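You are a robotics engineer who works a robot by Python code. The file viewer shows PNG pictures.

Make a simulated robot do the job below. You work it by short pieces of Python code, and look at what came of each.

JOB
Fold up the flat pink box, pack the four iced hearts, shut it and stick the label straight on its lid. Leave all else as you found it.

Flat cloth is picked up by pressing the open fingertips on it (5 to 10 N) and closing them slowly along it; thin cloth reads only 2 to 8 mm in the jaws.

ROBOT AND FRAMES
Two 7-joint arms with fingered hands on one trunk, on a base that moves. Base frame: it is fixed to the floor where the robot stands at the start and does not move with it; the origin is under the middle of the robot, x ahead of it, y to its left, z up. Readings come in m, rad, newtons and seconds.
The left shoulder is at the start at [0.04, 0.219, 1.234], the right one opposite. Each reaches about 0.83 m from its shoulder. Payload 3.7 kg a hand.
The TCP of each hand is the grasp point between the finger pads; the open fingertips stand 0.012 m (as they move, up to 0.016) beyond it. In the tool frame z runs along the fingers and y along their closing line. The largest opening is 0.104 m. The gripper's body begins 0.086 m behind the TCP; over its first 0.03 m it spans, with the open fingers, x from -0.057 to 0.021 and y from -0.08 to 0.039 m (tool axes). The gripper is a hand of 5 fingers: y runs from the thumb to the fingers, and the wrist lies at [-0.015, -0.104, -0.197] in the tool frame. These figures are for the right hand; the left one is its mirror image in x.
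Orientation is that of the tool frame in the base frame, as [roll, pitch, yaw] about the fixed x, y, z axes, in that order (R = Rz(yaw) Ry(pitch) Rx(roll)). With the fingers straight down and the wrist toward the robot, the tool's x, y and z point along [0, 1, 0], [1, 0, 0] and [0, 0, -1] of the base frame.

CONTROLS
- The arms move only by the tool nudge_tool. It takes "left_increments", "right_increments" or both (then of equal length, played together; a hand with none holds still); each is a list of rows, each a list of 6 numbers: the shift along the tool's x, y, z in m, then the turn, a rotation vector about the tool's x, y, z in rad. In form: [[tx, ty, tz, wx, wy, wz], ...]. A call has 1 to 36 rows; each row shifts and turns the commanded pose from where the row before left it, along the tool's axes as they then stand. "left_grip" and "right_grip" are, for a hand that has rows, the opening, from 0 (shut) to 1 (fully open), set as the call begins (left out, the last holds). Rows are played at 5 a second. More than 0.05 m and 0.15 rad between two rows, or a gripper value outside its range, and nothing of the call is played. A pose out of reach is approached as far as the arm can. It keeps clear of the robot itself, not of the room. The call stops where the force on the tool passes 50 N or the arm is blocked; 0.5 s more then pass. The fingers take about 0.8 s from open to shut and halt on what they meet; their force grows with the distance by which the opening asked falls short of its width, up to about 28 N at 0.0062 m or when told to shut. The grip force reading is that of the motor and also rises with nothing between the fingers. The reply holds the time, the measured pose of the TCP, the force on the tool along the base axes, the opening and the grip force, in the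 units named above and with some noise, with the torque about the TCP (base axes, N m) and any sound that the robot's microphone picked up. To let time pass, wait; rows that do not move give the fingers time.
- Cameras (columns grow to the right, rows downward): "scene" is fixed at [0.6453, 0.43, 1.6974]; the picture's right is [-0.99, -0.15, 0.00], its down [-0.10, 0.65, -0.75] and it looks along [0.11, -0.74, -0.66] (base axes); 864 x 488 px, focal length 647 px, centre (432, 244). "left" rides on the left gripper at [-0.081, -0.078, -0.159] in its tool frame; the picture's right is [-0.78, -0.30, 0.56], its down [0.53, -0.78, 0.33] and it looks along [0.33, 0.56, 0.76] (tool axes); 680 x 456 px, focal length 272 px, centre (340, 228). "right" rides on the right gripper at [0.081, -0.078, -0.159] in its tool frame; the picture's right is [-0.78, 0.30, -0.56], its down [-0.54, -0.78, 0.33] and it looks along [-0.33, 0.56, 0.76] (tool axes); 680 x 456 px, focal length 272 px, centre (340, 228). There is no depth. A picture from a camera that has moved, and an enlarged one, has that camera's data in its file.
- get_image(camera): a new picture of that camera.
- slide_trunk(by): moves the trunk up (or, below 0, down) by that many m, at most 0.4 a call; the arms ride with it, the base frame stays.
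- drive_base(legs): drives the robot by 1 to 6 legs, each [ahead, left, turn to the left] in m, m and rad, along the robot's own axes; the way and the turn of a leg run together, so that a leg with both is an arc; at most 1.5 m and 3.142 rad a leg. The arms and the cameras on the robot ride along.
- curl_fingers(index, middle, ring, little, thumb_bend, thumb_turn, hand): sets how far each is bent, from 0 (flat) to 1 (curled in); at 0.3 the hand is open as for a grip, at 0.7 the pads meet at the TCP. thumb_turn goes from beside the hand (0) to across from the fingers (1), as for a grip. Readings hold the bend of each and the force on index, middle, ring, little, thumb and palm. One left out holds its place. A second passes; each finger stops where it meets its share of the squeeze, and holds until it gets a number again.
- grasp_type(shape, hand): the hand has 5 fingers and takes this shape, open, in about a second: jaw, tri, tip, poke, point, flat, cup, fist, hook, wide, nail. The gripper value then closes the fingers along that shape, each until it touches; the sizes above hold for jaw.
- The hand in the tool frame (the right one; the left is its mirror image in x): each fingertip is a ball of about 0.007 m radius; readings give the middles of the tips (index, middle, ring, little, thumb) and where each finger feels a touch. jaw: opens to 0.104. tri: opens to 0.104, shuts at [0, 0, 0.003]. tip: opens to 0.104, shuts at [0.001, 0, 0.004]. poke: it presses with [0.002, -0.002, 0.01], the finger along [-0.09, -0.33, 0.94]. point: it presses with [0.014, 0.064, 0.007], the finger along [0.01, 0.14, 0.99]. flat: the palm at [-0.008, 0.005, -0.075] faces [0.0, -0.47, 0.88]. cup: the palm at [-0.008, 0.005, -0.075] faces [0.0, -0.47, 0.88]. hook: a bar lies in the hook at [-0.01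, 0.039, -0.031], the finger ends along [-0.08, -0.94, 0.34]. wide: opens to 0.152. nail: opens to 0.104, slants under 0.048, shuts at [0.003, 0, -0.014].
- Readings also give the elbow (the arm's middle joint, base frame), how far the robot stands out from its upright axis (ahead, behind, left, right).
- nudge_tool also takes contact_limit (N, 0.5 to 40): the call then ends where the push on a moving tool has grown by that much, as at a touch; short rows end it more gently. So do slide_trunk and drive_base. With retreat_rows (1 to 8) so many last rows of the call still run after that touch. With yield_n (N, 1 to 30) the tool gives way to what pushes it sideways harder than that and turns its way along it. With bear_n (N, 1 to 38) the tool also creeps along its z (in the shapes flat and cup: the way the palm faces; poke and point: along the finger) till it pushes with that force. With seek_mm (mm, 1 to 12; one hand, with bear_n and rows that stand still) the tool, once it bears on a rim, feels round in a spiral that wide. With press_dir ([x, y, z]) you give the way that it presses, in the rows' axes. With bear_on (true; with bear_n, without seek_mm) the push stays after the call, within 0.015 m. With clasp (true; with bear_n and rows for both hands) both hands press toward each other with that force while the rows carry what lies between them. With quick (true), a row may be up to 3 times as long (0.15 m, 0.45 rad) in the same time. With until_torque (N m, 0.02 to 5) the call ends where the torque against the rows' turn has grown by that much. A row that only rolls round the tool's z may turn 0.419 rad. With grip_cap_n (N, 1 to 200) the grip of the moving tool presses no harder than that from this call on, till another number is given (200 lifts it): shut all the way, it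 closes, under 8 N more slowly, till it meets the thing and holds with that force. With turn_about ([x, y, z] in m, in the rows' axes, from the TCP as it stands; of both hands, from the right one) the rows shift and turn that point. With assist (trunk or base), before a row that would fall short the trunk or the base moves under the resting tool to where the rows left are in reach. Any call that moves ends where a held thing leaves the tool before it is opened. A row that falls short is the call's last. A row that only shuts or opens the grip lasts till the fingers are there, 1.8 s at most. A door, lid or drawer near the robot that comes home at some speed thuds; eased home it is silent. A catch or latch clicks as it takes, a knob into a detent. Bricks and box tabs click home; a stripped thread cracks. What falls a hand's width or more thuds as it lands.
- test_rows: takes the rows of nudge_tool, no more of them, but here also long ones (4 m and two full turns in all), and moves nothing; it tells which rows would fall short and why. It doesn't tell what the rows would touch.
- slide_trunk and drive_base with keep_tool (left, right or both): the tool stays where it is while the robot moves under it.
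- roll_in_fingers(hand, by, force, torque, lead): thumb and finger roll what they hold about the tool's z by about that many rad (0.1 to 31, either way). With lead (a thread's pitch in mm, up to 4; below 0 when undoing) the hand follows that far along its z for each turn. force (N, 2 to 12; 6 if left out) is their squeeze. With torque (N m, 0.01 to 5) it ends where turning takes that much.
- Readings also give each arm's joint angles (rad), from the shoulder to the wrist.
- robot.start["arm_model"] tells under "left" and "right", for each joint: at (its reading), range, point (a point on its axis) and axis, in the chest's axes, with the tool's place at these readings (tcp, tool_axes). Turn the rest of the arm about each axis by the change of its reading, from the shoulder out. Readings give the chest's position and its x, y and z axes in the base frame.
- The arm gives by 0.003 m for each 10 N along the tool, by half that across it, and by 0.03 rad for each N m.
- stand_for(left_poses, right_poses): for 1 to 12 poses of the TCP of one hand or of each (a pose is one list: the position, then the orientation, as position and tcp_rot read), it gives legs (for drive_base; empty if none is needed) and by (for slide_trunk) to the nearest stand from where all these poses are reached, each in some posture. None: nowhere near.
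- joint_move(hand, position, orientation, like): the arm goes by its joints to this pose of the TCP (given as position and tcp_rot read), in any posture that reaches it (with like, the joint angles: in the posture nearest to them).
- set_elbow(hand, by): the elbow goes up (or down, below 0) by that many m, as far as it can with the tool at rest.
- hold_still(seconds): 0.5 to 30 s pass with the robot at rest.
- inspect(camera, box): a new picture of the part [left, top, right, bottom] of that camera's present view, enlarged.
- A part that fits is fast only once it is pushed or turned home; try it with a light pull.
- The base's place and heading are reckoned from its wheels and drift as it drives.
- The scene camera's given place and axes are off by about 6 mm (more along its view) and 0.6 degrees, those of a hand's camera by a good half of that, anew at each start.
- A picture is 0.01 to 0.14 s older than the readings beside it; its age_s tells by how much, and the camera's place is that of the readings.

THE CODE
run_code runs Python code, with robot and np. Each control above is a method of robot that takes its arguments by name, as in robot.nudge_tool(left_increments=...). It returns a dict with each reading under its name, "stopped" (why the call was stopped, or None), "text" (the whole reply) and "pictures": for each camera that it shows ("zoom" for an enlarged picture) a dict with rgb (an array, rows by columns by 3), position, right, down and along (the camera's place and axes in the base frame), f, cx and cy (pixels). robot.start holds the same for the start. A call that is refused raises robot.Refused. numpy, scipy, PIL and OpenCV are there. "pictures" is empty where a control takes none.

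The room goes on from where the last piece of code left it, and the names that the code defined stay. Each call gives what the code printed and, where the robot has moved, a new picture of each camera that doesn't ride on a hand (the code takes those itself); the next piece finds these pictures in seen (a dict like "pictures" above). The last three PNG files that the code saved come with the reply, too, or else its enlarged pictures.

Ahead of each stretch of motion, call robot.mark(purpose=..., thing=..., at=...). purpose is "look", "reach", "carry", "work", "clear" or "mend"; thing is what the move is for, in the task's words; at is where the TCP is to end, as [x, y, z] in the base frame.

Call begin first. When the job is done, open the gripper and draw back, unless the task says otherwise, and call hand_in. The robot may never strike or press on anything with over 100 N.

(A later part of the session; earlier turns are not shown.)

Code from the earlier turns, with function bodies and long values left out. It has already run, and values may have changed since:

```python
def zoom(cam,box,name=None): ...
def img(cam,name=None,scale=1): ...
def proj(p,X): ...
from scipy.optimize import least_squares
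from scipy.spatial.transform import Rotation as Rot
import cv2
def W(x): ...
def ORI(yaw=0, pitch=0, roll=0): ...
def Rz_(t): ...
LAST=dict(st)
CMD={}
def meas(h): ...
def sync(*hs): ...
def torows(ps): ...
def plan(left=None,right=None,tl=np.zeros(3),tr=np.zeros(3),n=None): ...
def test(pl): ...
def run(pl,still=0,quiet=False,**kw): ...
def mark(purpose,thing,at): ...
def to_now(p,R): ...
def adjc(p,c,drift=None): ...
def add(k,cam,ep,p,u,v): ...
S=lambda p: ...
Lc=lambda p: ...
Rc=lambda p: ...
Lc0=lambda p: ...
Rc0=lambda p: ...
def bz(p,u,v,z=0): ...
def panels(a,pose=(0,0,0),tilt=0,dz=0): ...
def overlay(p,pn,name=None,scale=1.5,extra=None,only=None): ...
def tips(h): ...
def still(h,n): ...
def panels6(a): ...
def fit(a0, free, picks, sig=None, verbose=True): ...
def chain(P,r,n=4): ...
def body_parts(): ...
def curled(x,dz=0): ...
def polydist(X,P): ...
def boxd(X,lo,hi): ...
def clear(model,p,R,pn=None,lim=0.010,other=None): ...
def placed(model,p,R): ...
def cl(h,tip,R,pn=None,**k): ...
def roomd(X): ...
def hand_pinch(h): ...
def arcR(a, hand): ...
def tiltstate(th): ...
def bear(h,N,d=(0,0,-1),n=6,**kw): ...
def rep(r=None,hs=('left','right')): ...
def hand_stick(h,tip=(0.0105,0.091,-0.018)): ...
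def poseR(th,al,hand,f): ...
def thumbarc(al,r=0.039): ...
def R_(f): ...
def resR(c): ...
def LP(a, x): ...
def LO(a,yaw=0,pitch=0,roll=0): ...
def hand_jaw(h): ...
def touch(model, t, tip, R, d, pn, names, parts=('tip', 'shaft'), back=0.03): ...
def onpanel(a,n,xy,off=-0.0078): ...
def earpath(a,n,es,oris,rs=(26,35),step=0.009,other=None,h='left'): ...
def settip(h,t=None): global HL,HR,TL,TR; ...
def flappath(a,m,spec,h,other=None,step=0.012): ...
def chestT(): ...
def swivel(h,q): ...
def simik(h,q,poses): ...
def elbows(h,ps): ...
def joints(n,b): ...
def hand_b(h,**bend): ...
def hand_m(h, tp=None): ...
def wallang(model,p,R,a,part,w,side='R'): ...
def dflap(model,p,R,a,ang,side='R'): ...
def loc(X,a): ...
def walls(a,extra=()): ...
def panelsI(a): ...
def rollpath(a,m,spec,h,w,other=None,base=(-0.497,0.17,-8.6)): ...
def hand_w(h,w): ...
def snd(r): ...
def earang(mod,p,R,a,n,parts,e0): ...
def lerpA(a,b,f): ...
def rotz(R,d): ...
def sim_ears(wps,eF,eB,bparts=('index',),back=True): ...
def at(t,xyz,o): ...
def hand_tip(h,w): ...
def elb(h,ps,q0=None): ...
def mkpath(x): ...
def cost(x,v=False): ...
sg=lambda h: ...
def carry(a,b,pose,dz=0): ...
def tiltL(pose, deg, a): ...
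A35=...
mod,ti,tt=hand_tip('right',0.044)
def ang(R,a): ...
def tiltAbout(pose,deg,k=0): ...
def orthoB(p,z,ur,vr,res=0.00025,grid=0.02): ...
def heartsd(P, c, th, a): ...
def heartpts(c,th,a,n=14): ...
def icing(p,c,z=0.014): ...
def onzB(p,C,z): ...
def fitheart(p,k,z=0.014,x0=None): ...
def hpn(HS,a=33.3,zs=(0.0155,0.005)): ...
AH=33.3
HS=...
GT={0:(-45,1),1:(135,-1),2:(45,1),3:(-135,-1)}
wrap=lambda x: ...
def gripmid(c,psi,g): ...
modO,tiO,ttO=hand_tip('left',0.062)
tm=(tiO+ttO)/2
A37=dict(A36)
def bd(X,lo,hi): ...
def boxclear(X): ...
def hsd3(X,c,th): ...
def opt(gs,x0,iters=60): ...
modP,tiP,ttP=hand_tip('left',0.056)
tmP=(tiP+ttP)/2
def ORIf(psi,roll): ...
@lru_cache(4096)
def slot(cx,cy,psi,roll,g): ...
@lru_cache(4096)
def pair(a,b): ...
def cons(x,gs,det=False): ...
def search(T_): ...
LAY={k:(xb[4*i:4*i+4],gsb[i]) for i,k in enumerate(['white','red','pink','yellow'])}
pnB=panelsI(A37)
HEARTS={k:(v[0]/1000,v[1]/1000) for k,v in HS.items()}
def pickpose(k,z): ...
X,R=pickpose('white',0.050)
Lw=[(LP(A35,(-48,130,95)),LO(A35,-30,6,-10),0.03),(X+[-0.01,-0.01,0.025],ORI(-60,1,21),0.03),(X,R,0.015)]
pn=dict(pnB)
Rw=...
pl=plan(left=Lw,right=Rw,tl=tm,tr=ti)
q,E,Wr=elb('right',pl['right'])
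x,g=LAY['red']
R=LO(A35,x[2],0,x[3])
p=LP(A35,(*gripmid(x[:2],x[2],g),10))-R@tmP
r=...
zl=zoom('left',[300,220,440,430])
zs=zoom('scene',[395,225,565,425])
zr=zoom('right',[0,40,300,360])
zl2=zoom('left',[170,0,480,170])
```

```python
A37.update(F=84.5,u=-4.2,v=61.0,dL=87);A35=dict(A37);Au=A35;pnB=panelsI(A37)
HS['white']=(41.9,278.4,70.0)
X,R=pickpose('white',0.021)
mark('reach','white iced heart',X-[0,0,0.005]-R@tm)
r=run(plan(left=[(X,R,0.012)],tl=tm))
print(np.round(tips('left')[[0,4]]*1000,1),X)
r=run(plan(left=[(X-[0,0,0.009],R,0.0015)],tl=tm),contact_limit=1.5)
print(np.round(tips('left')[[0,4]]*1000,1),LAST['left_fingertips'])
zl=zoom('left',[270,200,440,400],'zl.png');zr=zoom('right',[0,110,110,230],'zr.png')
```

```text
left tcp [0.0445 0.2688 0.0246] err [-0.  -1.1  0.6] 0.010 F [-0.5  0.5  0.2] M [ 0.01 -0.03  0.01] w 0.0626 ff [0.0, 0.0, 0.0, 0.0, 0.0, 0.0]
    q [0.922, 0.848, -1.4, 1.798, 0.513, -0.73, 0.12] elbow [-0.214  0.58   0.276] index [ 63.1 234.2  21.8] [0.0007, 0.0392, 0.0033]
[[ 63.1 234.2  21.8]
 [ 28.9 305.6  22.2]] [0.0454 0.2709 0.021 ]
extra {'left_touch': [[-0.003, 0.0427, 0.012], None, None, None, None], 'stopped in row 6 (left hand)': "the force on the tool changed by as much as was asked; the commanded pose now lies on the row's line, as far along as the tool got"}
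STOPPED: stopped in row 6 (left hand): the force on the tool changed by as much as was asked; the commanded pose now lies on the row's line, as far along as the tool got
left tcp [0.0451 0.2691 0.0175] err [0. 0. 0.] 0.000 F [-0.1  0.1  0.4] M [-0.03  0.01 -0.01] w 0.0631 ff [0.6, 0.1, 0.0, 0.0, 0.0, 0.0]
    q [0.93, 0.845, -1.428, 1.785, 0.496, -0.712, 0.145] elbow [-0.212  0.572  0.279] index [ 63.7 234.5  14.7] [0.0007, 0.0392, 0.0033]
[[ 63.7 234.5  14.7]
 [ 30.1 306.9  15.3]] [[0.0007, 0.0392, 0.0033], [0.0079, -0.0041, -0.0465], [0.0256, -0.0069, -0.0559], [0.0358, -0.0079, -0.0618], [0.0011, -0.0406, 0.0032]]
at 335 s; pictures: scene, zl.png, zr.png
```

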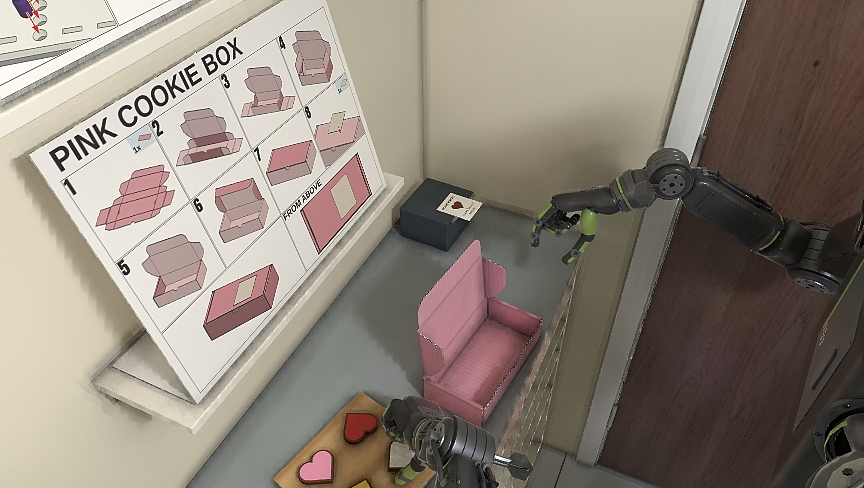

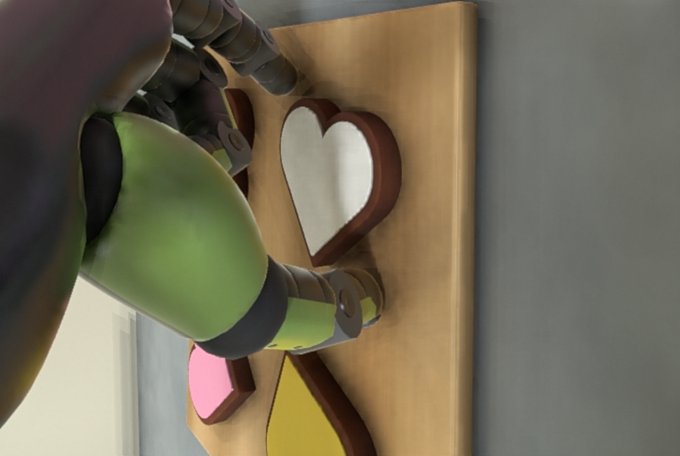

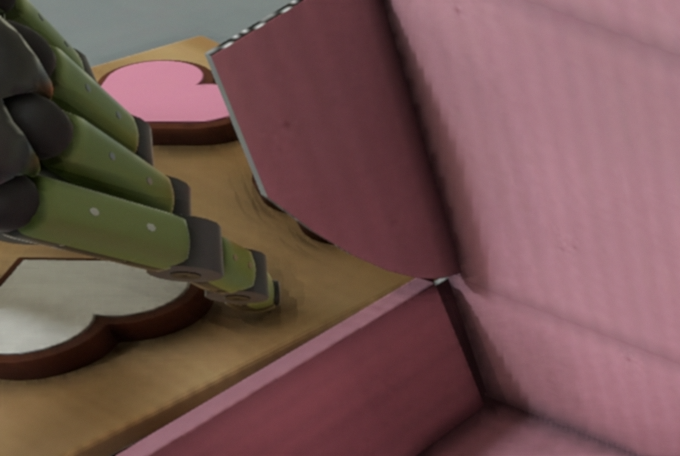

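```python
p,R_=CMD['left']
pl={'left':[(p,R_)]+[(p+[0,0,0.0004],R_)]*2}
mark('reach','white iced heart',p)
r=run(pl,left_grip=0.0,grip_cap_n=5)
print(np.round(tips('left')[[0,4]]*1000,1),LAST['left_fingertips'],LAST['left_grasp_force'],r.get('heard'))
zl=zoom('left',[270,200,440,400],'zl.png');zr=zoom('right',[0,110,110,230],'zr.png')
```

```text
extra {'left_touch': [[-0.001, 0.0282, 0.0082], None, None, None, [-0.002, -0.0302, 0.0064]]}
left tcp [0.0434 0.2685 0.0189] err [-1.7 -0.6  1. ] 0.000 F [ 0.7 -0.4  2.8] M [-0.   -0.02  0.01] w 0.0482 ff [2.0, 0.0, 0.1, 0.1, 1.6, 0.1]
    q [0.93, 0.845, -1.428, 1.789, 0.494, -0.714, 0.145] elbow [-0.213  0.579  0.279] index [ 58.1 242.   15.1] [0.0001, 0.0302, 0.0042]
[[ 58.1 242.   15.1]
 [ 30.4 299.2  16.8]] [[0.0001, 0.0302, 0.0042], [0.0079, -0.0041, -0.0465], [0.0256, -0.0069, -0.0559], [0.0358, -0.0079, -0.0618], [0.0001, -0.0334, 0.0025]] 4.8 None
at 336 s; pictures: scene, zl.png, zr.png
```

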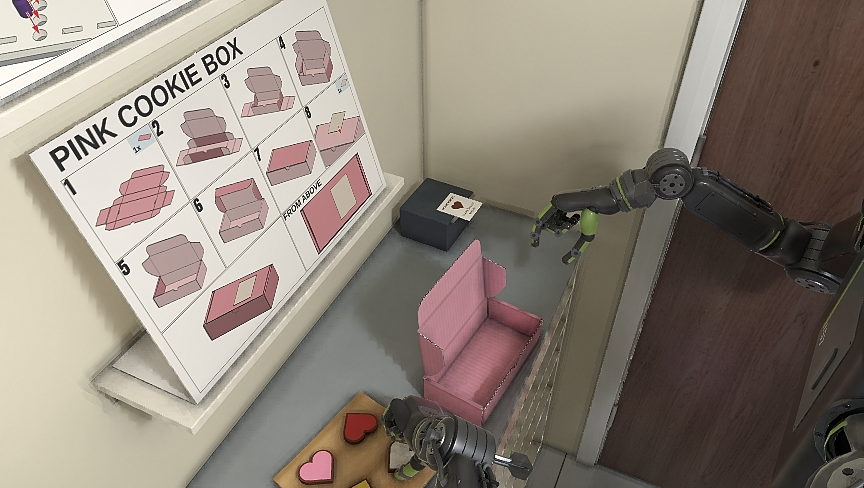

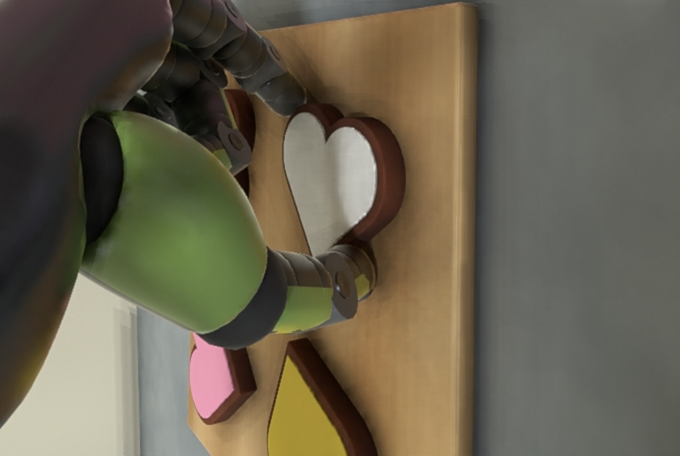

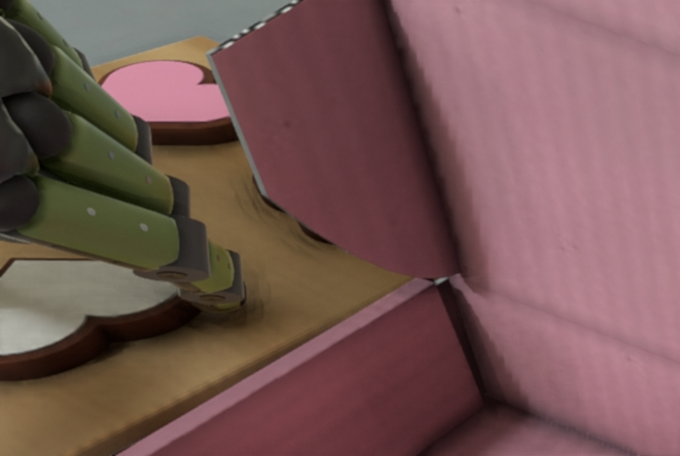

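```python
p,R_=CMD['left']
pl={'left':[(p+[0,0,z],R_) for z in (0,0.004,0.012,0.022)]}
mark('carry','white iced heart',LP(A35,(23,50,13)))
r=run(pl)
print(np.round(tips('left')[[0,4]]*1000,1),LAST['left_fingertips'],LAST['left_grasp_force'],r.get('heard'))
zl=zoom('left',[270,200,440,400],'zl.png');zr=zoom('right',[0,110,110,230],'zr.png')
```

```text
extra {'left_touch': [[0.0007, 0.0252, 0.0049], None, None, None, [-0.0014, -0.0268, 0.0045]]}
left tcp [0.0433 0.2697 0.0398] err [-1.8  0.6 -0.1] 0.000 F [ 0.5  0.7 -0.2] M [-0.03  0.02  0.01] w 0.046 ff [4.1, 0.0, 0.0, 0.1, 4.0, 0.0]
    q [0.967, 0.867, -1.417, 1.838, 0.543, -0.756, 0.129] elbow [-0.215  0.58   0.288] index [ 58.6 244.2  36.3] [0.0011, 0.0296, 0.0044]
[[ 58.6 244.2  36.3]
 [ 30.5 298.9  36.8]] [[0.0011, 0.0296, 0.0044], [0.0083, -0.0036, -0.0556], [0.0252, -0.0063, -0.063], [0.0356, -0.0066, -0.068], [-0.0007, -0.0319, 0.0031]] 5.0 None
at 337 s; pictures: scene, zl.png, zr.png
```

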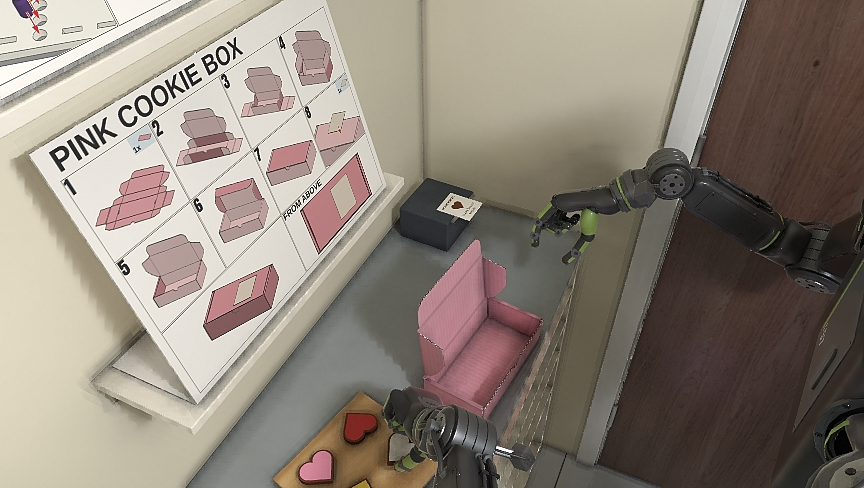

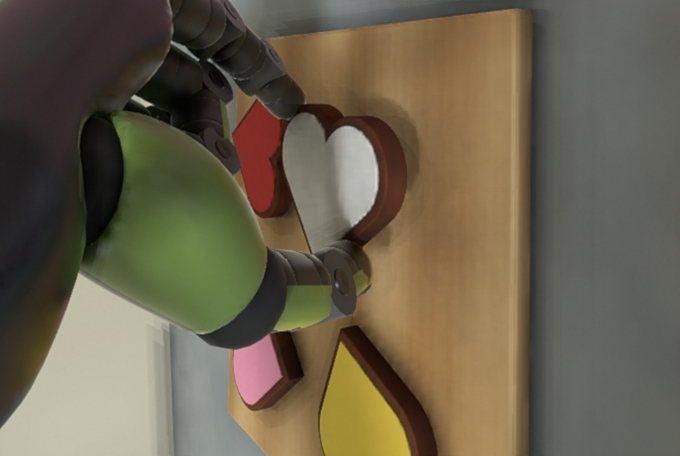

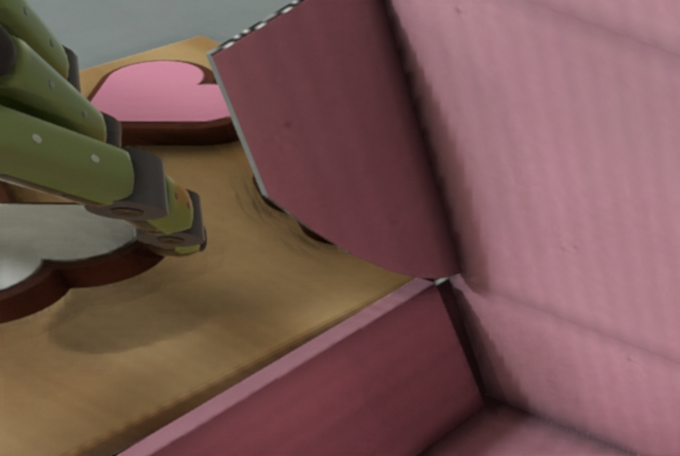

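```python
def inhand(k,p_,dz):
    # heart pose now (box frame, mm) from the left camera's enlarged picture
    f=fitheart(Lc(p_),k,0.0155+dz,(HS[k][0]/1000,HS[k][1]/1000,HS[k][2]));print('fit',f,'board',np.round(HS[k],1));return f[0]
def held(c,th,z):
    p,R=meas('left');P=np.c_[heartpts(c,th,AH-8,6)/1000,np.full(24,z)];return np.c_[(P-p)@R,np.full(24,0.0045)]
def placepose(k,c,th,z,a):
    # TCP pose that puts the heart (now at c,th; tips' middle at height z) on its place
    x,g=LAY[k];tht=x[2]+GT[g][0]+a['yaw'];d=wrap(tht-th);p,R=meas('left');Q=Rz_(np.radians(d))
    tgt=LP(a,(x[0],x[1],0));cc=np.array([c[0]/1000,c[1]/1000,0]);mid=tips('left')[[0,4]].mean(0)
    m2=tgt+Q@(mid-cc);m2[2]=z;return m2,Q@R,R.T@(mid-p)
def chk(pl,modl,t,lim=0.008,other=None,skip=('base',)):
    pn={k:v for k,v in pnB.items() if k not in skip and k[0]!='e'}
    for p,R in pl['left']: print(loc(p+R@t,A35),ang(R,A35),clear(modl,p,R,pn,lim,other))
f=inhand('white',zl,0.021)
c=np.array(f[:2])+0.8*np.array([np.cos(np.radians(f[2])),np.sin(np.radians(f[2]))])
mh=hand_m('left');mh['heart']=held(c,f[2],0.031)
Xp,Rp,th_=placepose('white',c,f[2],0.0125,A35);print(loc(Xp,A35),ang(Rp,A35))
HEARTS.pop('white',None)
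X0,R0=pickpose('white',0.036)
def midR(Ra,Rb_,f): return Ra@Rot.from_rotvec(Rot.from_matrix(Ra.T@Rb_).as_rotvec()*f).as_matrix()
wp=[(LP(A35,(0,180,72)),midR(R0,Rp,0.3),0.03),(LP(A35,(-22,125,80)),midR(R0,Rp,0.6),0.03),(LP(A35,(-14,62,76)),midR(R0,Rp,0.95),0.025),(Xp+[-0.008,0,0.04],Rp,0.02),(Xp+[0,0,0.012],Rp,0.012)]
pl=plan(left=wp,tl=th_);chk(pl,mh,th_);r=test(pl)
```

```text
fit (array([ 72.5, 269.5,  41. ,  49.6]), 5.78) board [ 41.9 278.4  70. ]
[-5.3 49.5 12.5] [-60.5  -0.2  27.6]
[ 23.4 214.7  36.6] [-57.7  -0.2  27.6] 
[ 11.6 197.2  54.5] [-58.1  -0.1  27.7] 
[ -0.2 179.5  72.1] [-58.5  -0.1  27.9] 
[-10.4 154.   75.8] [-58.9  -0.1  27.8] 
[-20.6 128.6  79.5] [-59.3  -0.1  27.7] heart-dL:7
[-19.5 105.4  78.8] [-59.7  -0.1  27.7] heart-dL:-1
[-16.6  82.5  77.3] [-60.1  -0.2  27.6] heart-dL:-2
[-13.9  61.1  74.4] [-60.4  -0.2  27.6] 
[-13.4  51.9  58.4] [-60.5  -0.2  27.6] 
[-11.3  48.8  45.8] [-60.5  -0.2  27.6] 
[-8.3 49.1 35.1] [-60.5  -0.2  27.6] 
[-5.3 49.5 24.5] [-60.5  -0.2  27.6] 
rows 11 TEST: every row is in reach
left fingertips at the last pose, as now bent (base frame): [[0.671, -0.234, 0.847], [0.647, -0.204, 0.903], [0.658, -0.2, 0.917], [0.665, -0.198, 0.927], [0.664, -0.173, 0.847]]
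at 337 s; pictures: scene
```

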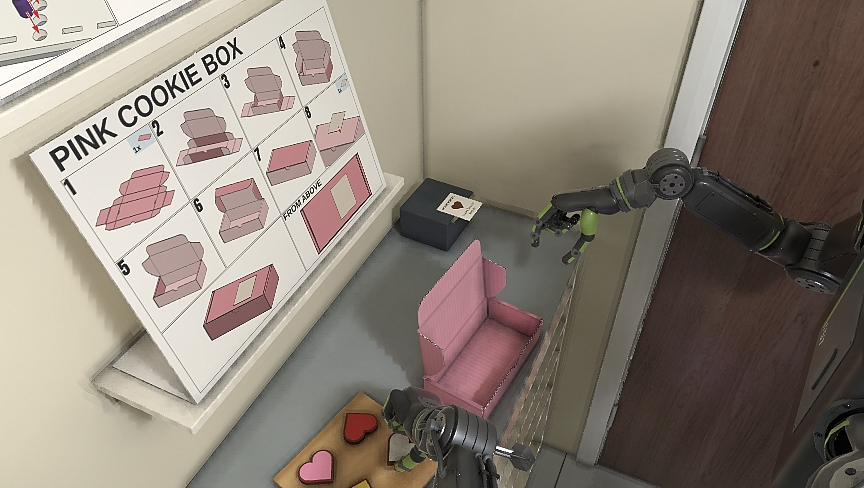

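```python
def icing2(p,k,c,z):
    im=cv2.GaussianBlur(np.ascontiguousarray(p['rgb']),(0,0),1.0).astype(float);r_,g_,b_=im[...,0],im[...,1],im[...,2];V=im.max(2);Sa=(V-im.min(2))/(V+1)
    m={'white':(Sa<0.2)&(V>95),'red':r_/(g_+b_+1)>1.42,'pink':(b_>g_+8)&(r_>120)&(r_-g_>45),'yellow':(g_/(b_+1)>1.95)&(g_>90)&(g_/r_>0.75)}[k].astype(np.uint8)
    uv=proj(p,W([c[0]/1000,c[1]/1000,z]))[0];x,y=int(uv[0]),int(uv[1])
    m=cv2.morphologyEx(m,cv2.MORPH_OPEN,np.ones((3,3),np.uint8));n,l=cv2.connectedComponents(m)
    if not l[y,x]: return None
    cs,_=cv2.findContours((l==l[y,x]).astype(np.uint8),cv2.RETR_EXTERNAL,cv2.CHAIN_APPROX_NONE);C=max(cs,key=len)[:,0,:]+0.5
    C=C[(C[:,0]>2)&(C[:,1]>2)&(C[:,0]<im.shape[1]-2)&(C[:,1]<im.shape[0]-2)];return C[::max(1,len(C)//120)]
def fith(p,k,x0,z):
    C=icing2(p,k,x0,z)
    if C is None: return None,None
    P=onzB(p,C,z)[:,:2]*1000;x=np.array(x0[:3],float)
    for fs in (2.0,0.5): s=least_squares(lambda x:heartsd(P,x[:2],x[2],29.4),x,loss='cauchy',f_scale=fs);x=s.x
    t=np.radians(x[2]);return np.round([x[0]+0.8*np.cos(t),x[1]+0.8*np.sin(t),x[2]],1),round(float(np.median(np.abs(s.fun))),2)
f,e=fith(Lc(zl),'white',HS['white'],0.0365);print(f,e,HS['white'])
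overlay(Lc(zl),hpn({'w':f},zs=(0.0355,0.0275)),'zl.png',1.5)
mh=hand_m('left');mh['heart']=held(f[:2],f[2],0.031)
Xp,Rp,th_=placepose('white',f[:2],f[2],0.0125,A35);print(loc(Xp,A35),ang(Rp,A35))
wp=[(LP(A35,(-5,180,70)),midR(R0,Rp,0.3),0.03),(LP(A35,(-28,125,78)),midR(R0,Rp,0.6),0.03),(LP(A35,(-16,62,74)),midR(R0,Rp,0.95),0.025),(Xp+[-0.01,0,0.035],Rp,0.02),(Xp+[0,0,0.010],Rp,0.012)]
pl=plan(left=wp,tl=th_);chk(pl,mh,th_);r=test(pl)
```

```text
[ 42.5 280.1  71.5] 1.31 (41.9, 278.4, 70.0)
[21.4 41.6 12.5] [-91.   -0.2  27.6]
[ 23.4 214.7  36.6] [-57.7  -0.2  27.6] 
[  8.3 196.3  54.4] [-63.   -0.1  27.7] 
[ -6.3 176.8  70.5] [-68.3  -0.1  27.9] 
[-17.7 149.7  74.4] [-73.2  -0.1  27.8] 
[-27.6 122.9  77.9] [-78.1  -0.2  27.7] 
[-23.   98.6  76.3] [-82.6  -0.2  27.7] 
[-18.4  74.4  74.8] [-87.1  -0.2  27.6] 
[-9.9 57.2 68.2] [-89.7  -0.2  27.6] 
[ 2.4 47.5 56.2] [-90.5  -0.2  27.6] 
[12.7 40.5 44.5] [-91.   -0.2  27.6] 
[17.  41.1 33.5] [-91.   -0.2  27.6] 
[21.4 41.6 22.5] [-91.   -0.2  27.6] 
rows 11 TEST: every row is in reach
left fingertips at the last pose, as now bent (base frame): [[0.677, -0.249, 0.845], [0.671, -0.211, 0.901], [0.683, -0.214, 0.915], [0.69, -0.216, 0.925], [0.702, -0.193, 0.845]]
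at 337 s; pictures: scene, zl.png
```

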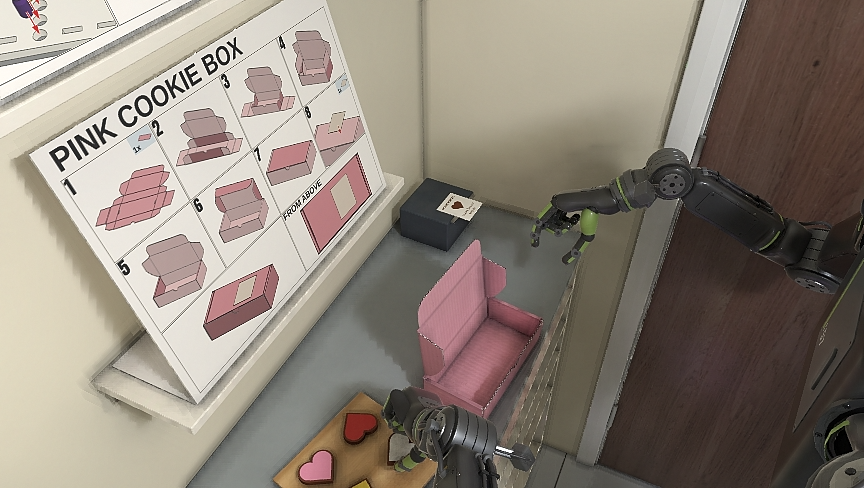

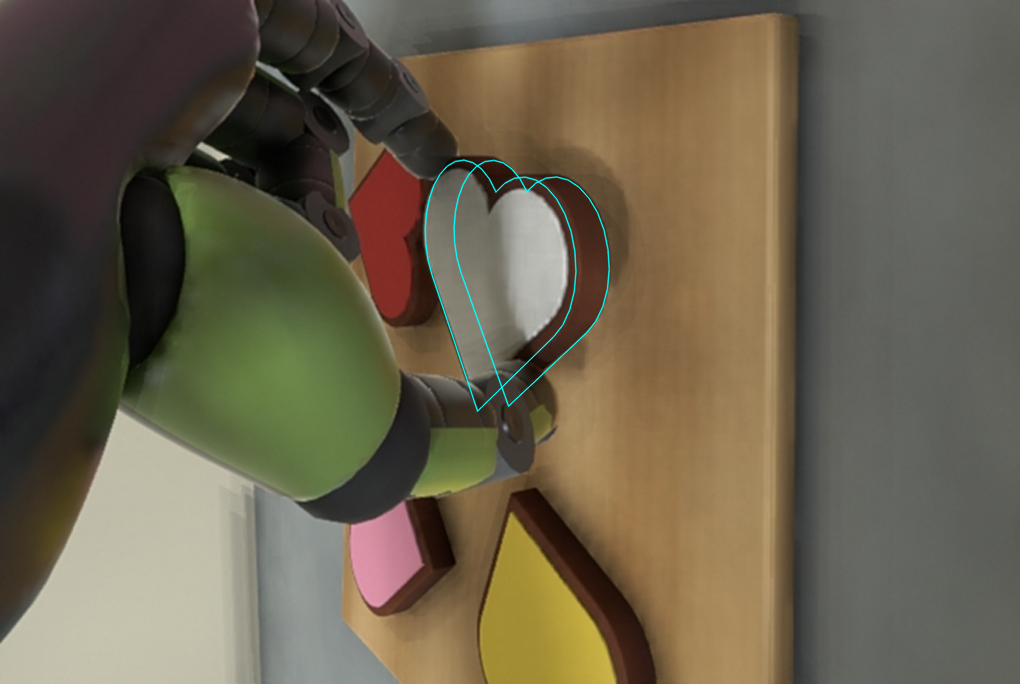

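```python
mark('carry','white iced heart',Xp-Rp@th_)
wp2=wp[:-1]+[(Xp+[0,0,0.008],Rp,0.012),(Xp+[0,0,0.001],Rp,0.005)]
r=run(plan(left=wp2,tl=th_))
if not r.get('stopped'):
    print([loc(x,A35) for x in tips('left')[[0,4]]])
    r=run(plan(left=[(Xp+[0,0,-0.005],Rp,0.0015)],tl=th_),contact_limit=1.2)
    print([loc(x,A35) for x in tips('left')[[0,4]]])
def layB(k,a=None):
    a=a or A35;x,g=LAY[k];c=LP(a,(x[0],x[1],0))*1000;return (c[0],c[1],x[2]+GT[g][0]+a['yaw'])
zr=zoom('right',[0,150,300,360]);overlay(Rc(zr),{**hpn({k:layB(k) for k in LAY},zs=(0.0085,)),'b':pnB['base']},'zr.png',1.6)
pl_=img('left');overlay(Lc(pl_),{**hpn({k:layB(k) for k in LAY},zs=(0.0085,)),'b':pnB['base']},'l.png',1.5)
```

```text
extra {'left_touch': [[-0.0002, 0.0234, 0.0048], None, None, None, [-0.0011, -0.0259, 0.0055]]}
left tcp [0.0193 0.0984 0.0172] err [-0.9 -0.3  0.4] 0.007 F [ 0.6 -0.  -0.2] M [ 0.02 -0.03 -0.02] w 0.0462 ff [4.6, 0.0, 0.1, 0.0, 4.3, 0.0]
    q [1.121, 0.489, -1.625, 1.543, 1.016, -0.532, -0.515] elbow [-0.152  0.476  0.287] index [16.8 69.4 13.8] [-0.0001, 0.0291, 0.0035]
[array([19.8, 11. , 13.8]), array([19.8, 72. , 14.3])]
extra {'left_touch': [[-0.0009, 0.0252, 0.0052], None, None, None, [0.0002, -0.0268, 0.0052]], 'stopped in row 4 (left hand)': "the force on the tool changed by as much as was asked; the commanded pose now lies on the row's line, as far along as the tool got"}
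STOPPED: stopped in row 4 (left hand): the force on the tool changed by as much as was asked; the commanded pose now lies on the row's line, as far along as the tool got
left tcp [0.0182 0.098  0.0129] err [0. 0. 0.] 0.000 F [-0.3  0.   1.1] M [-0.07 -0.02  0.04] w 0.0461 ff [4.9, 0.0, 0.1, 0.1, 4.1, 0.0]
    q [1.114, 0.483, -1.627, 1.527, 1.016, -0.522, -0.522] elbow [-0.149  0.474  0.282] index [15.8 69.   9.5] [-0.0001, 0.0291, 0.0035]
[array([18.8, 10.5,  9.5]), array([20.8, 71.7, 11.3])]
at 342 s; pictures: scene, zr.png, l.png
```

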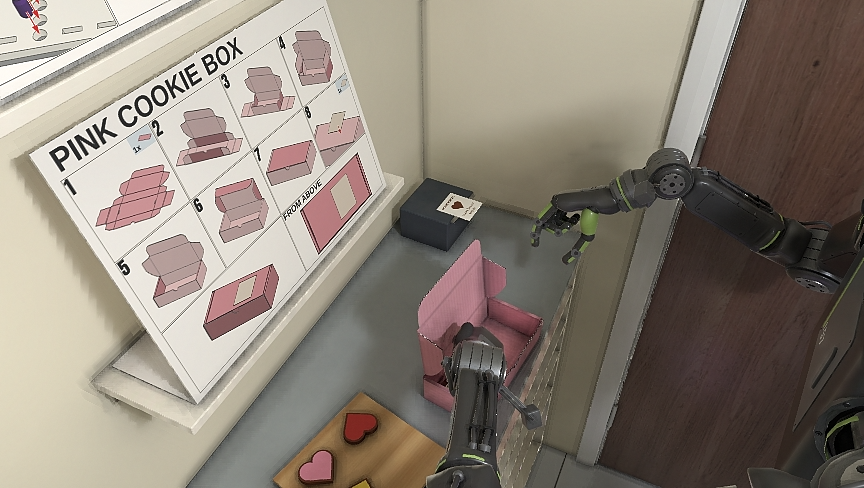

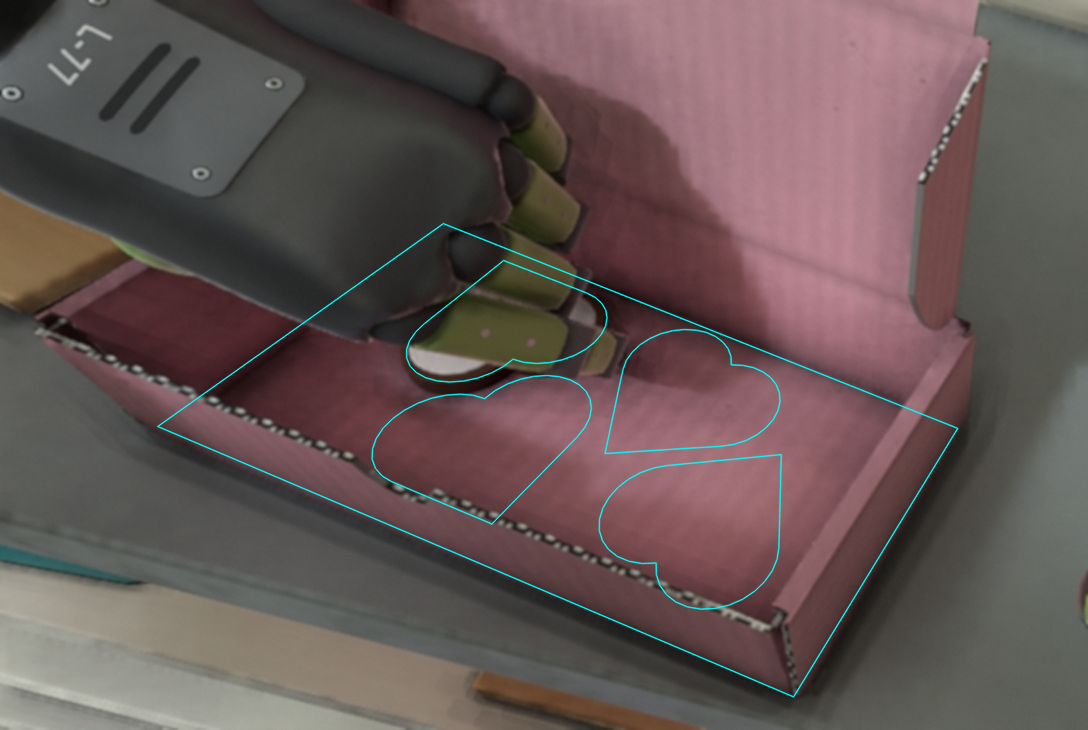

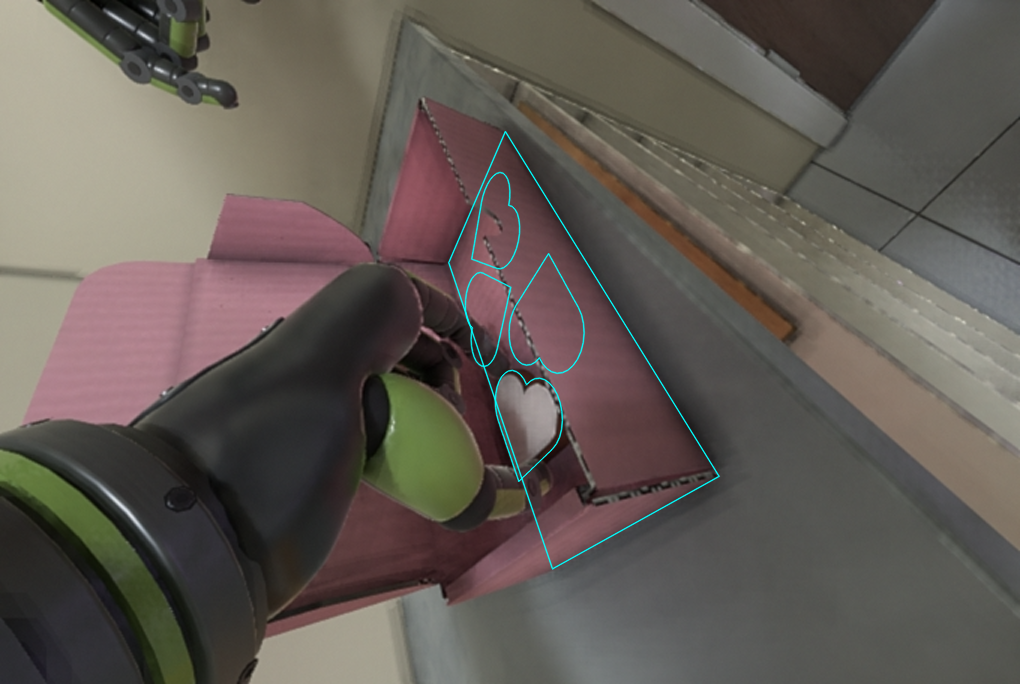

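```python
def outpath(kfrom,kto,ex):
    p,R=CMD['left'];X0=p+R@tm;X,R1=pickpose(kto,0.045)
    wp=[(X0+np.array(ex[0])/1000,R,0.012),(LP(A35,ex[1]),R,0.025),(LP(A35,ex[2]),midR(R,R1,0.3),0.035),(np.array([0.5*(X[0]+LP(A35,ex[2])[0])-0.01,min(X[1]-0.015,0.27),0.075]),midR(R,R1,0.7),0.035),(X,R1,0.03)]
    pl=plan(left=wp,tl=tm);pl['left']=[pl['left'][0]]*2+pl['left'];return pl
pl=outpath('white','red',[(-6,0,25),(-16,58,72),(-32,130,82)])
chk(pl,modO,tm);r=test(pl)
```

```text
[18.8 40.1  9.9] [-90.8  -0.5  27.8] index-table:2 thumb-table:3
[18.8 40.1  9.9] [-90.8  -0.5  27.8] index-table:2 thumb-table:3
[18.8 40.1  9.9] [-90.8  -0.5  27.8] index-table:2 thumb-table:3
[16.1 39.7 21.3] [-90.8  -0.5  27.8] 
[13.4 39.4 32.6] [-90.8  -0.5  27.8] 
[ 1.9 46.4 49. ] [-90.8  -0.5  27.8] thumb-iL:7 thumb-sL:7
[-12.   55.4  66.8] [-90.8  -0.5  27.8] 
[-21.2  81.3  75.2] [-87.5   0.3  25.1] 
[-28.5 114.2  79.8] [-83.    1.1  21.2] 
[-20.1 142.9  80.5] [-78.3   1.6  16.8] 
[  2.8 167.8  77.6] [-73.2   1.8  12.1] 
[ 26.  191.4  74.2] [-68.5   1.5   7.5] 
[ 52.2 199.7  64.5] [-65.6   1.1   4.7] 
[ 78.3 208.   54.7] [-62.6   0.6   1.9] 
[104.5 216.2  45. ] [-59.7  -0.   -0.8] 
rows 14 TEST: every row is in reach
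left fingertips at the last pose, as now bent (base frame): [[0.842, -0.126, 0.865], [0.848, -0.094, 0.926], [0.865, -0.09, 0.933], [0.877, -0.088, 0.938], [0.837, -0.066, 0.866]]
at 342 s; pictures: scene
```

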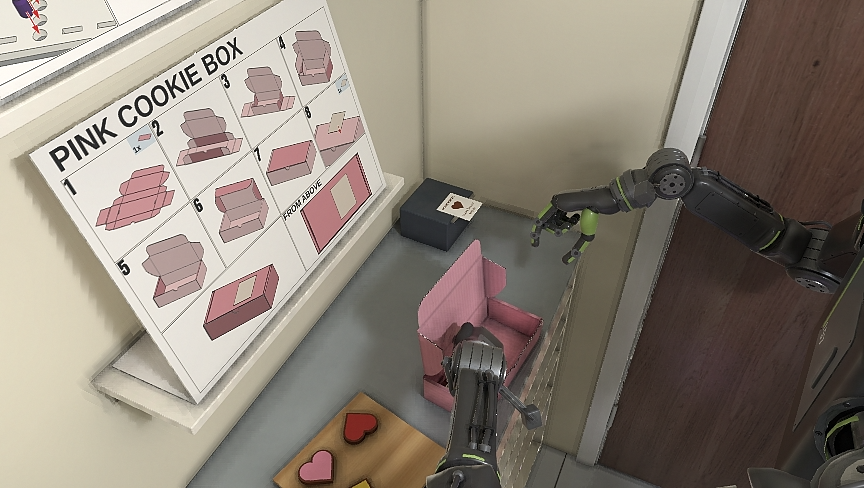

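```python
pl=outpath('white','red',[(-6,0,25),(-16,50,74),(-32,130,82)])
mark('clear','white iced heart',pl['left'][6][0])
r=run({'left':pl['left'][:3]},left_grip=0.062/0.104,quiet=True)
if not r.get('stopped'):
    mark('reach','red iced heart',pl['left'][-1][0])
    r=run({'left':pl['left'][2:]})
zl=zoom('left',[270,200,440,400]);f,e=fith(Lc(zl),'red',HS['red'],0.0155);print(f,e,np.round(HS['red'],1))
overlay(Lc(zl),hpn({'r':HS['red']},zs=(0.0145,)),'zl.png',1.3)
zr=zoom('right',[0,150,300,360]);overlay(Rc(zr),{**hpn({k:layB(k) for k in LAY},zs=(0.0085,)),'b':pnB['base']},'zr.png',1.6)
zs=zoom('scene',[415,290,555,430]);overlay(S(zs),{**hpn({k:layB(k) for k in LAY},zs=(0.0085,)),'b':pnB['base']},'zs.png',1.2)
print(np.round(layB('white'),1),fith(S(zs),'white',layB('white'),0.0095),fith(Rc(zr),'white',layB('white'),0.0095))
```

```text
extra {'left_mean force': [0.25, -0.03, 0.22], 'right_mean force': [0.25, -0.11, 0.02]}
left tcp [0.1282 0.262  0.0487] err [0.8 0.2 0.5] 0.012 F [-0.3  0.1 -0.2] M [ 0.03 -0.   -0.03] w 0.0625 ff [0.1, 0.0, 0.0, 0.0, 0.1, 0.0]
    q [1.175, 0.583, -1.384, 1.0, 1.805, -0.876, -0.843] elbow [-0.151  0.5    0.315] index [142.4 226.7  44.5] [-0.0003, 0.038, 0.0045]
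[131.3 252.5 -22.7] 0.29 [130.2 254.5 -22. ]
[ 25.3 107.9  38.2] (array([ 21.7, 108.6,  36.6]), 0.32) (array([ 22.6, 106.9,  37.3]), 0.42)
at 347 s; pictures: scene, zl.png, zr.png, zs.png
```

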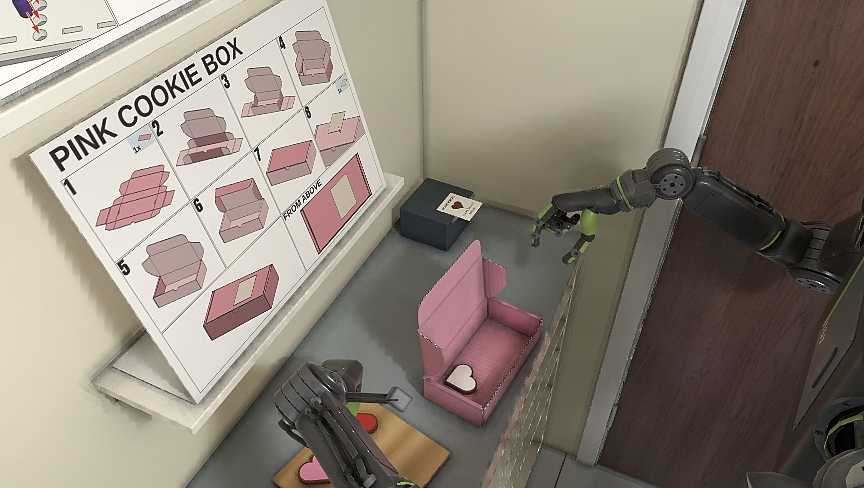

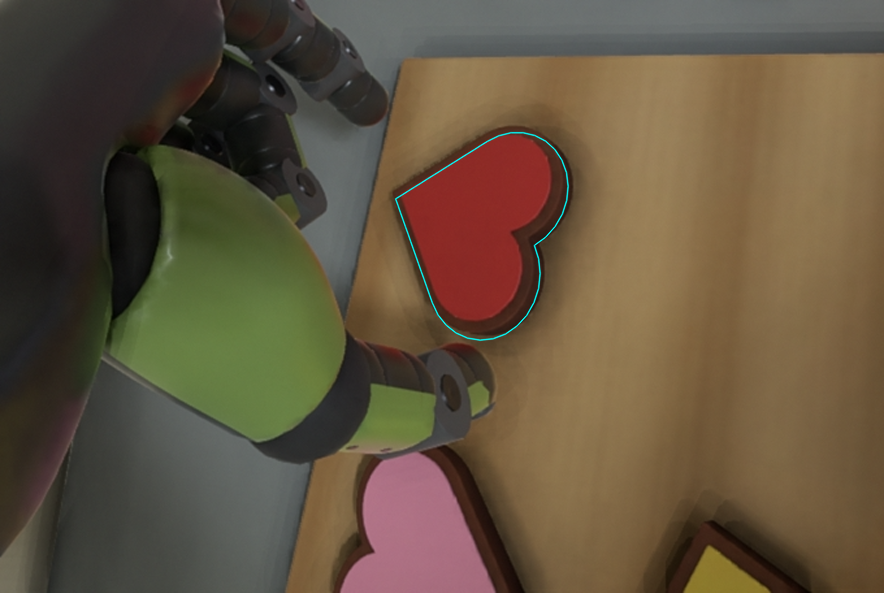

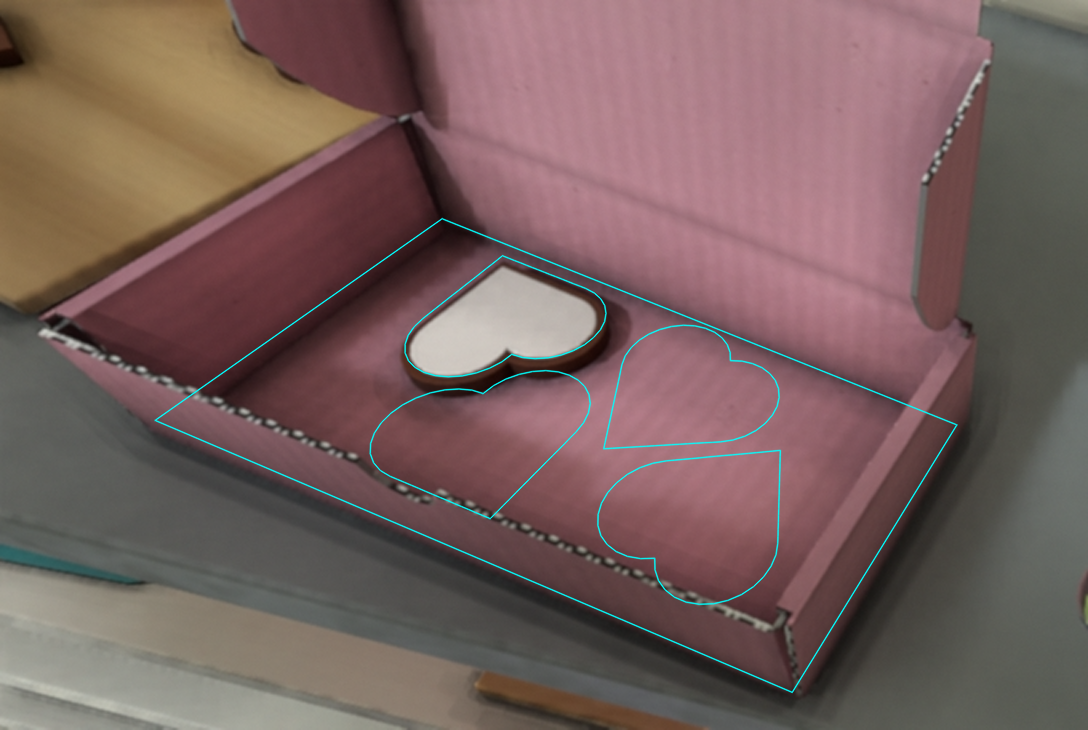

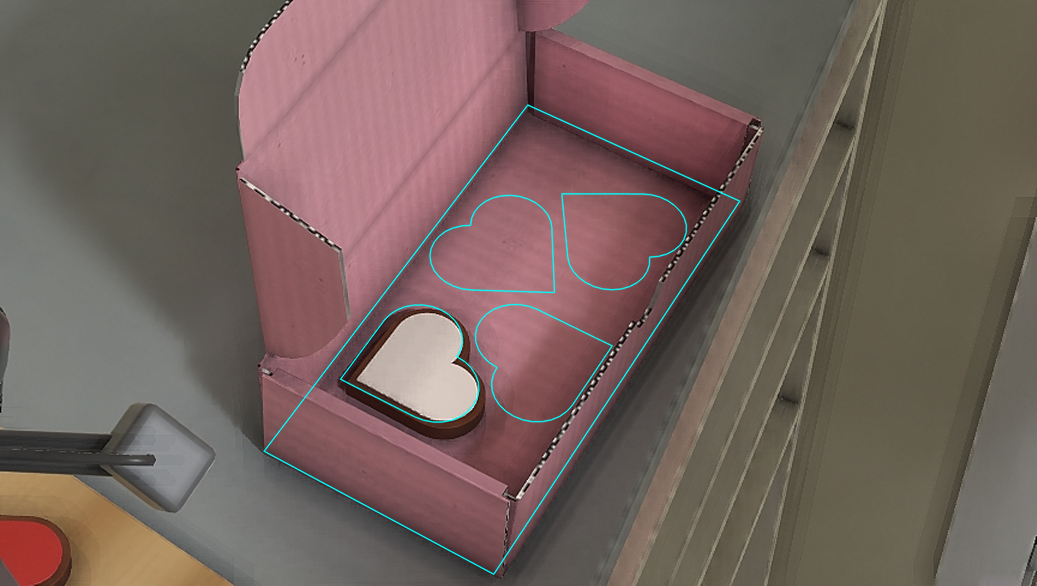

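```python
HS['red']=(130.7,253.5,-22.4)
def pick(k):
    X,R=pickpose(k,0.0165)
    mark('reach',k+' iced heart',X-R@tm)
    r=run(plan(left=[(X+[0,0,0.008],R,0.012),(X,R,0.005)],tl=tm))
    if r.get('stopped'): return None
    tp=tips('left')[[0,4]];print(np.round(tp*1000,1),np.round(X*1000,1))
    d=X-tp.mean(0);d[2]=0.0154-tp[:,2].min();d=np.clip(d,-0.002,0.002);p,R=CMD['left']
    r=run({'left':[(p,R)]+[(p+d,R)]*3},left_grip=0.0,grip_cap_n=5)
    print(np.round(tips('left')[[0,4]]*1000,1),LAST['left_grasp_force'])
    if r.get('stopped') or not 0.044<LAST['left_gripper_width']<0.053: return None
    z0=meas('left')[0][2];p,R=CMD['left'];x,g=LAY[k]
    mark('carry',k+' iced heart',LP(A35,(*gripmid(x[:2],x[2],g),13)))
    r=run({'left':[(p+[0,0,z],R) for z in (0,0.004,0.012,0.022)]})
    print(np.round(tips('left')[[0,4]]*1000,1))
    return meas('left')[0][2]-z0
dz=pick('red');print(dz)
zl=zoom('left',[270,200,440,400])
if dz:
    f,e=fith(Lc(zl),'red',HS['red'],0.0155+dz);print(f,e,HS['red'])
    overlay(Lc(zl),hpn({'w':f},zs=(0.0145+dz,0.0065+dz)),'zl.png',1.5)
```

```text
left tcp [0.1298 0.2611 0.0194] err [ 1.8  0.3 -0.3] 0.006 F [0.2 0.2 0.5] M [-0.03  0.02 -0.02] w 0.0625 ff [0.1, 0.0, 0.1, 0.0, 0.0, 0.1]
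    q [1.124, 0.543, -1.363, 0.92, 1.812, -0.855, -0.913] elbow [-0.151  0.488  0.298] index [143.9 225.8  15.1] [-0.0003, 0.038, 0.0045]
[[143.9 225.8  15.1]
 [115.3 297.1  16.6]] [127.5 261.2  16.5]
extra {'left_mean force': [0.07, -0.2, 0.27], 'left_touch': [[-0.0004, 0.024, 0.0058], None, None, None, [-0.0018, -0.0272, 0.0051]], 'right_mean force': [-0.1, 0.23, -0.26]}
left tcp [0.1276 0.2602 0.0208] err [ 1.7 -0.4  0.8] 0.006 F [-0.   0.4  0.6] M [-0.02 -0.05 -0.02] w 0.0469 ff [1.7, 0.0, 0.1, 0.1, 1.5, 0.0]
    q [1.122, 0.546, -1.365, 0.934, 1.808, -0.85, -0.902] elbow [-0.154  0.493  0.294] index [138.4 233.4  16.8] [-0.0002, 0.0288, 0.0041]
[[138.4 233.4  16.8]
 [115.7 291.9  17.7]] 5.7
extra {'left_touch': [[-0.0004, 0.024, 0.0065], None, None, None, [-0.0004, -0.0272, 0.005]]}
left tcp [0.1269 0.2609 0.0403] err [ 0.9  0.3 -1.7] 0.006 F [ 0.5 -0.3 -1.1] M [ 0.03 -0.   -0.01] w 0.0456 ff [4.4, 0.1, 0.0, 0.0, 4.3, 0.0]
    q [1.18, 0.583, -1.417, 0.998, 1.829, -0.853, -0.852] elbow [-0.149  0.502  0.311] index [137.7 234.1  36.3] [-0.0002, 0.0288, 0.0041]
[[137.7 234.1  36.3]
 [114.2 290.3  37.4]]
0.019499999999999962
[130.5 255.5 -22.1] 0.45 (130.7, 253.5, -22.4)
at 350 s; pictures: scene, zl.png
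```

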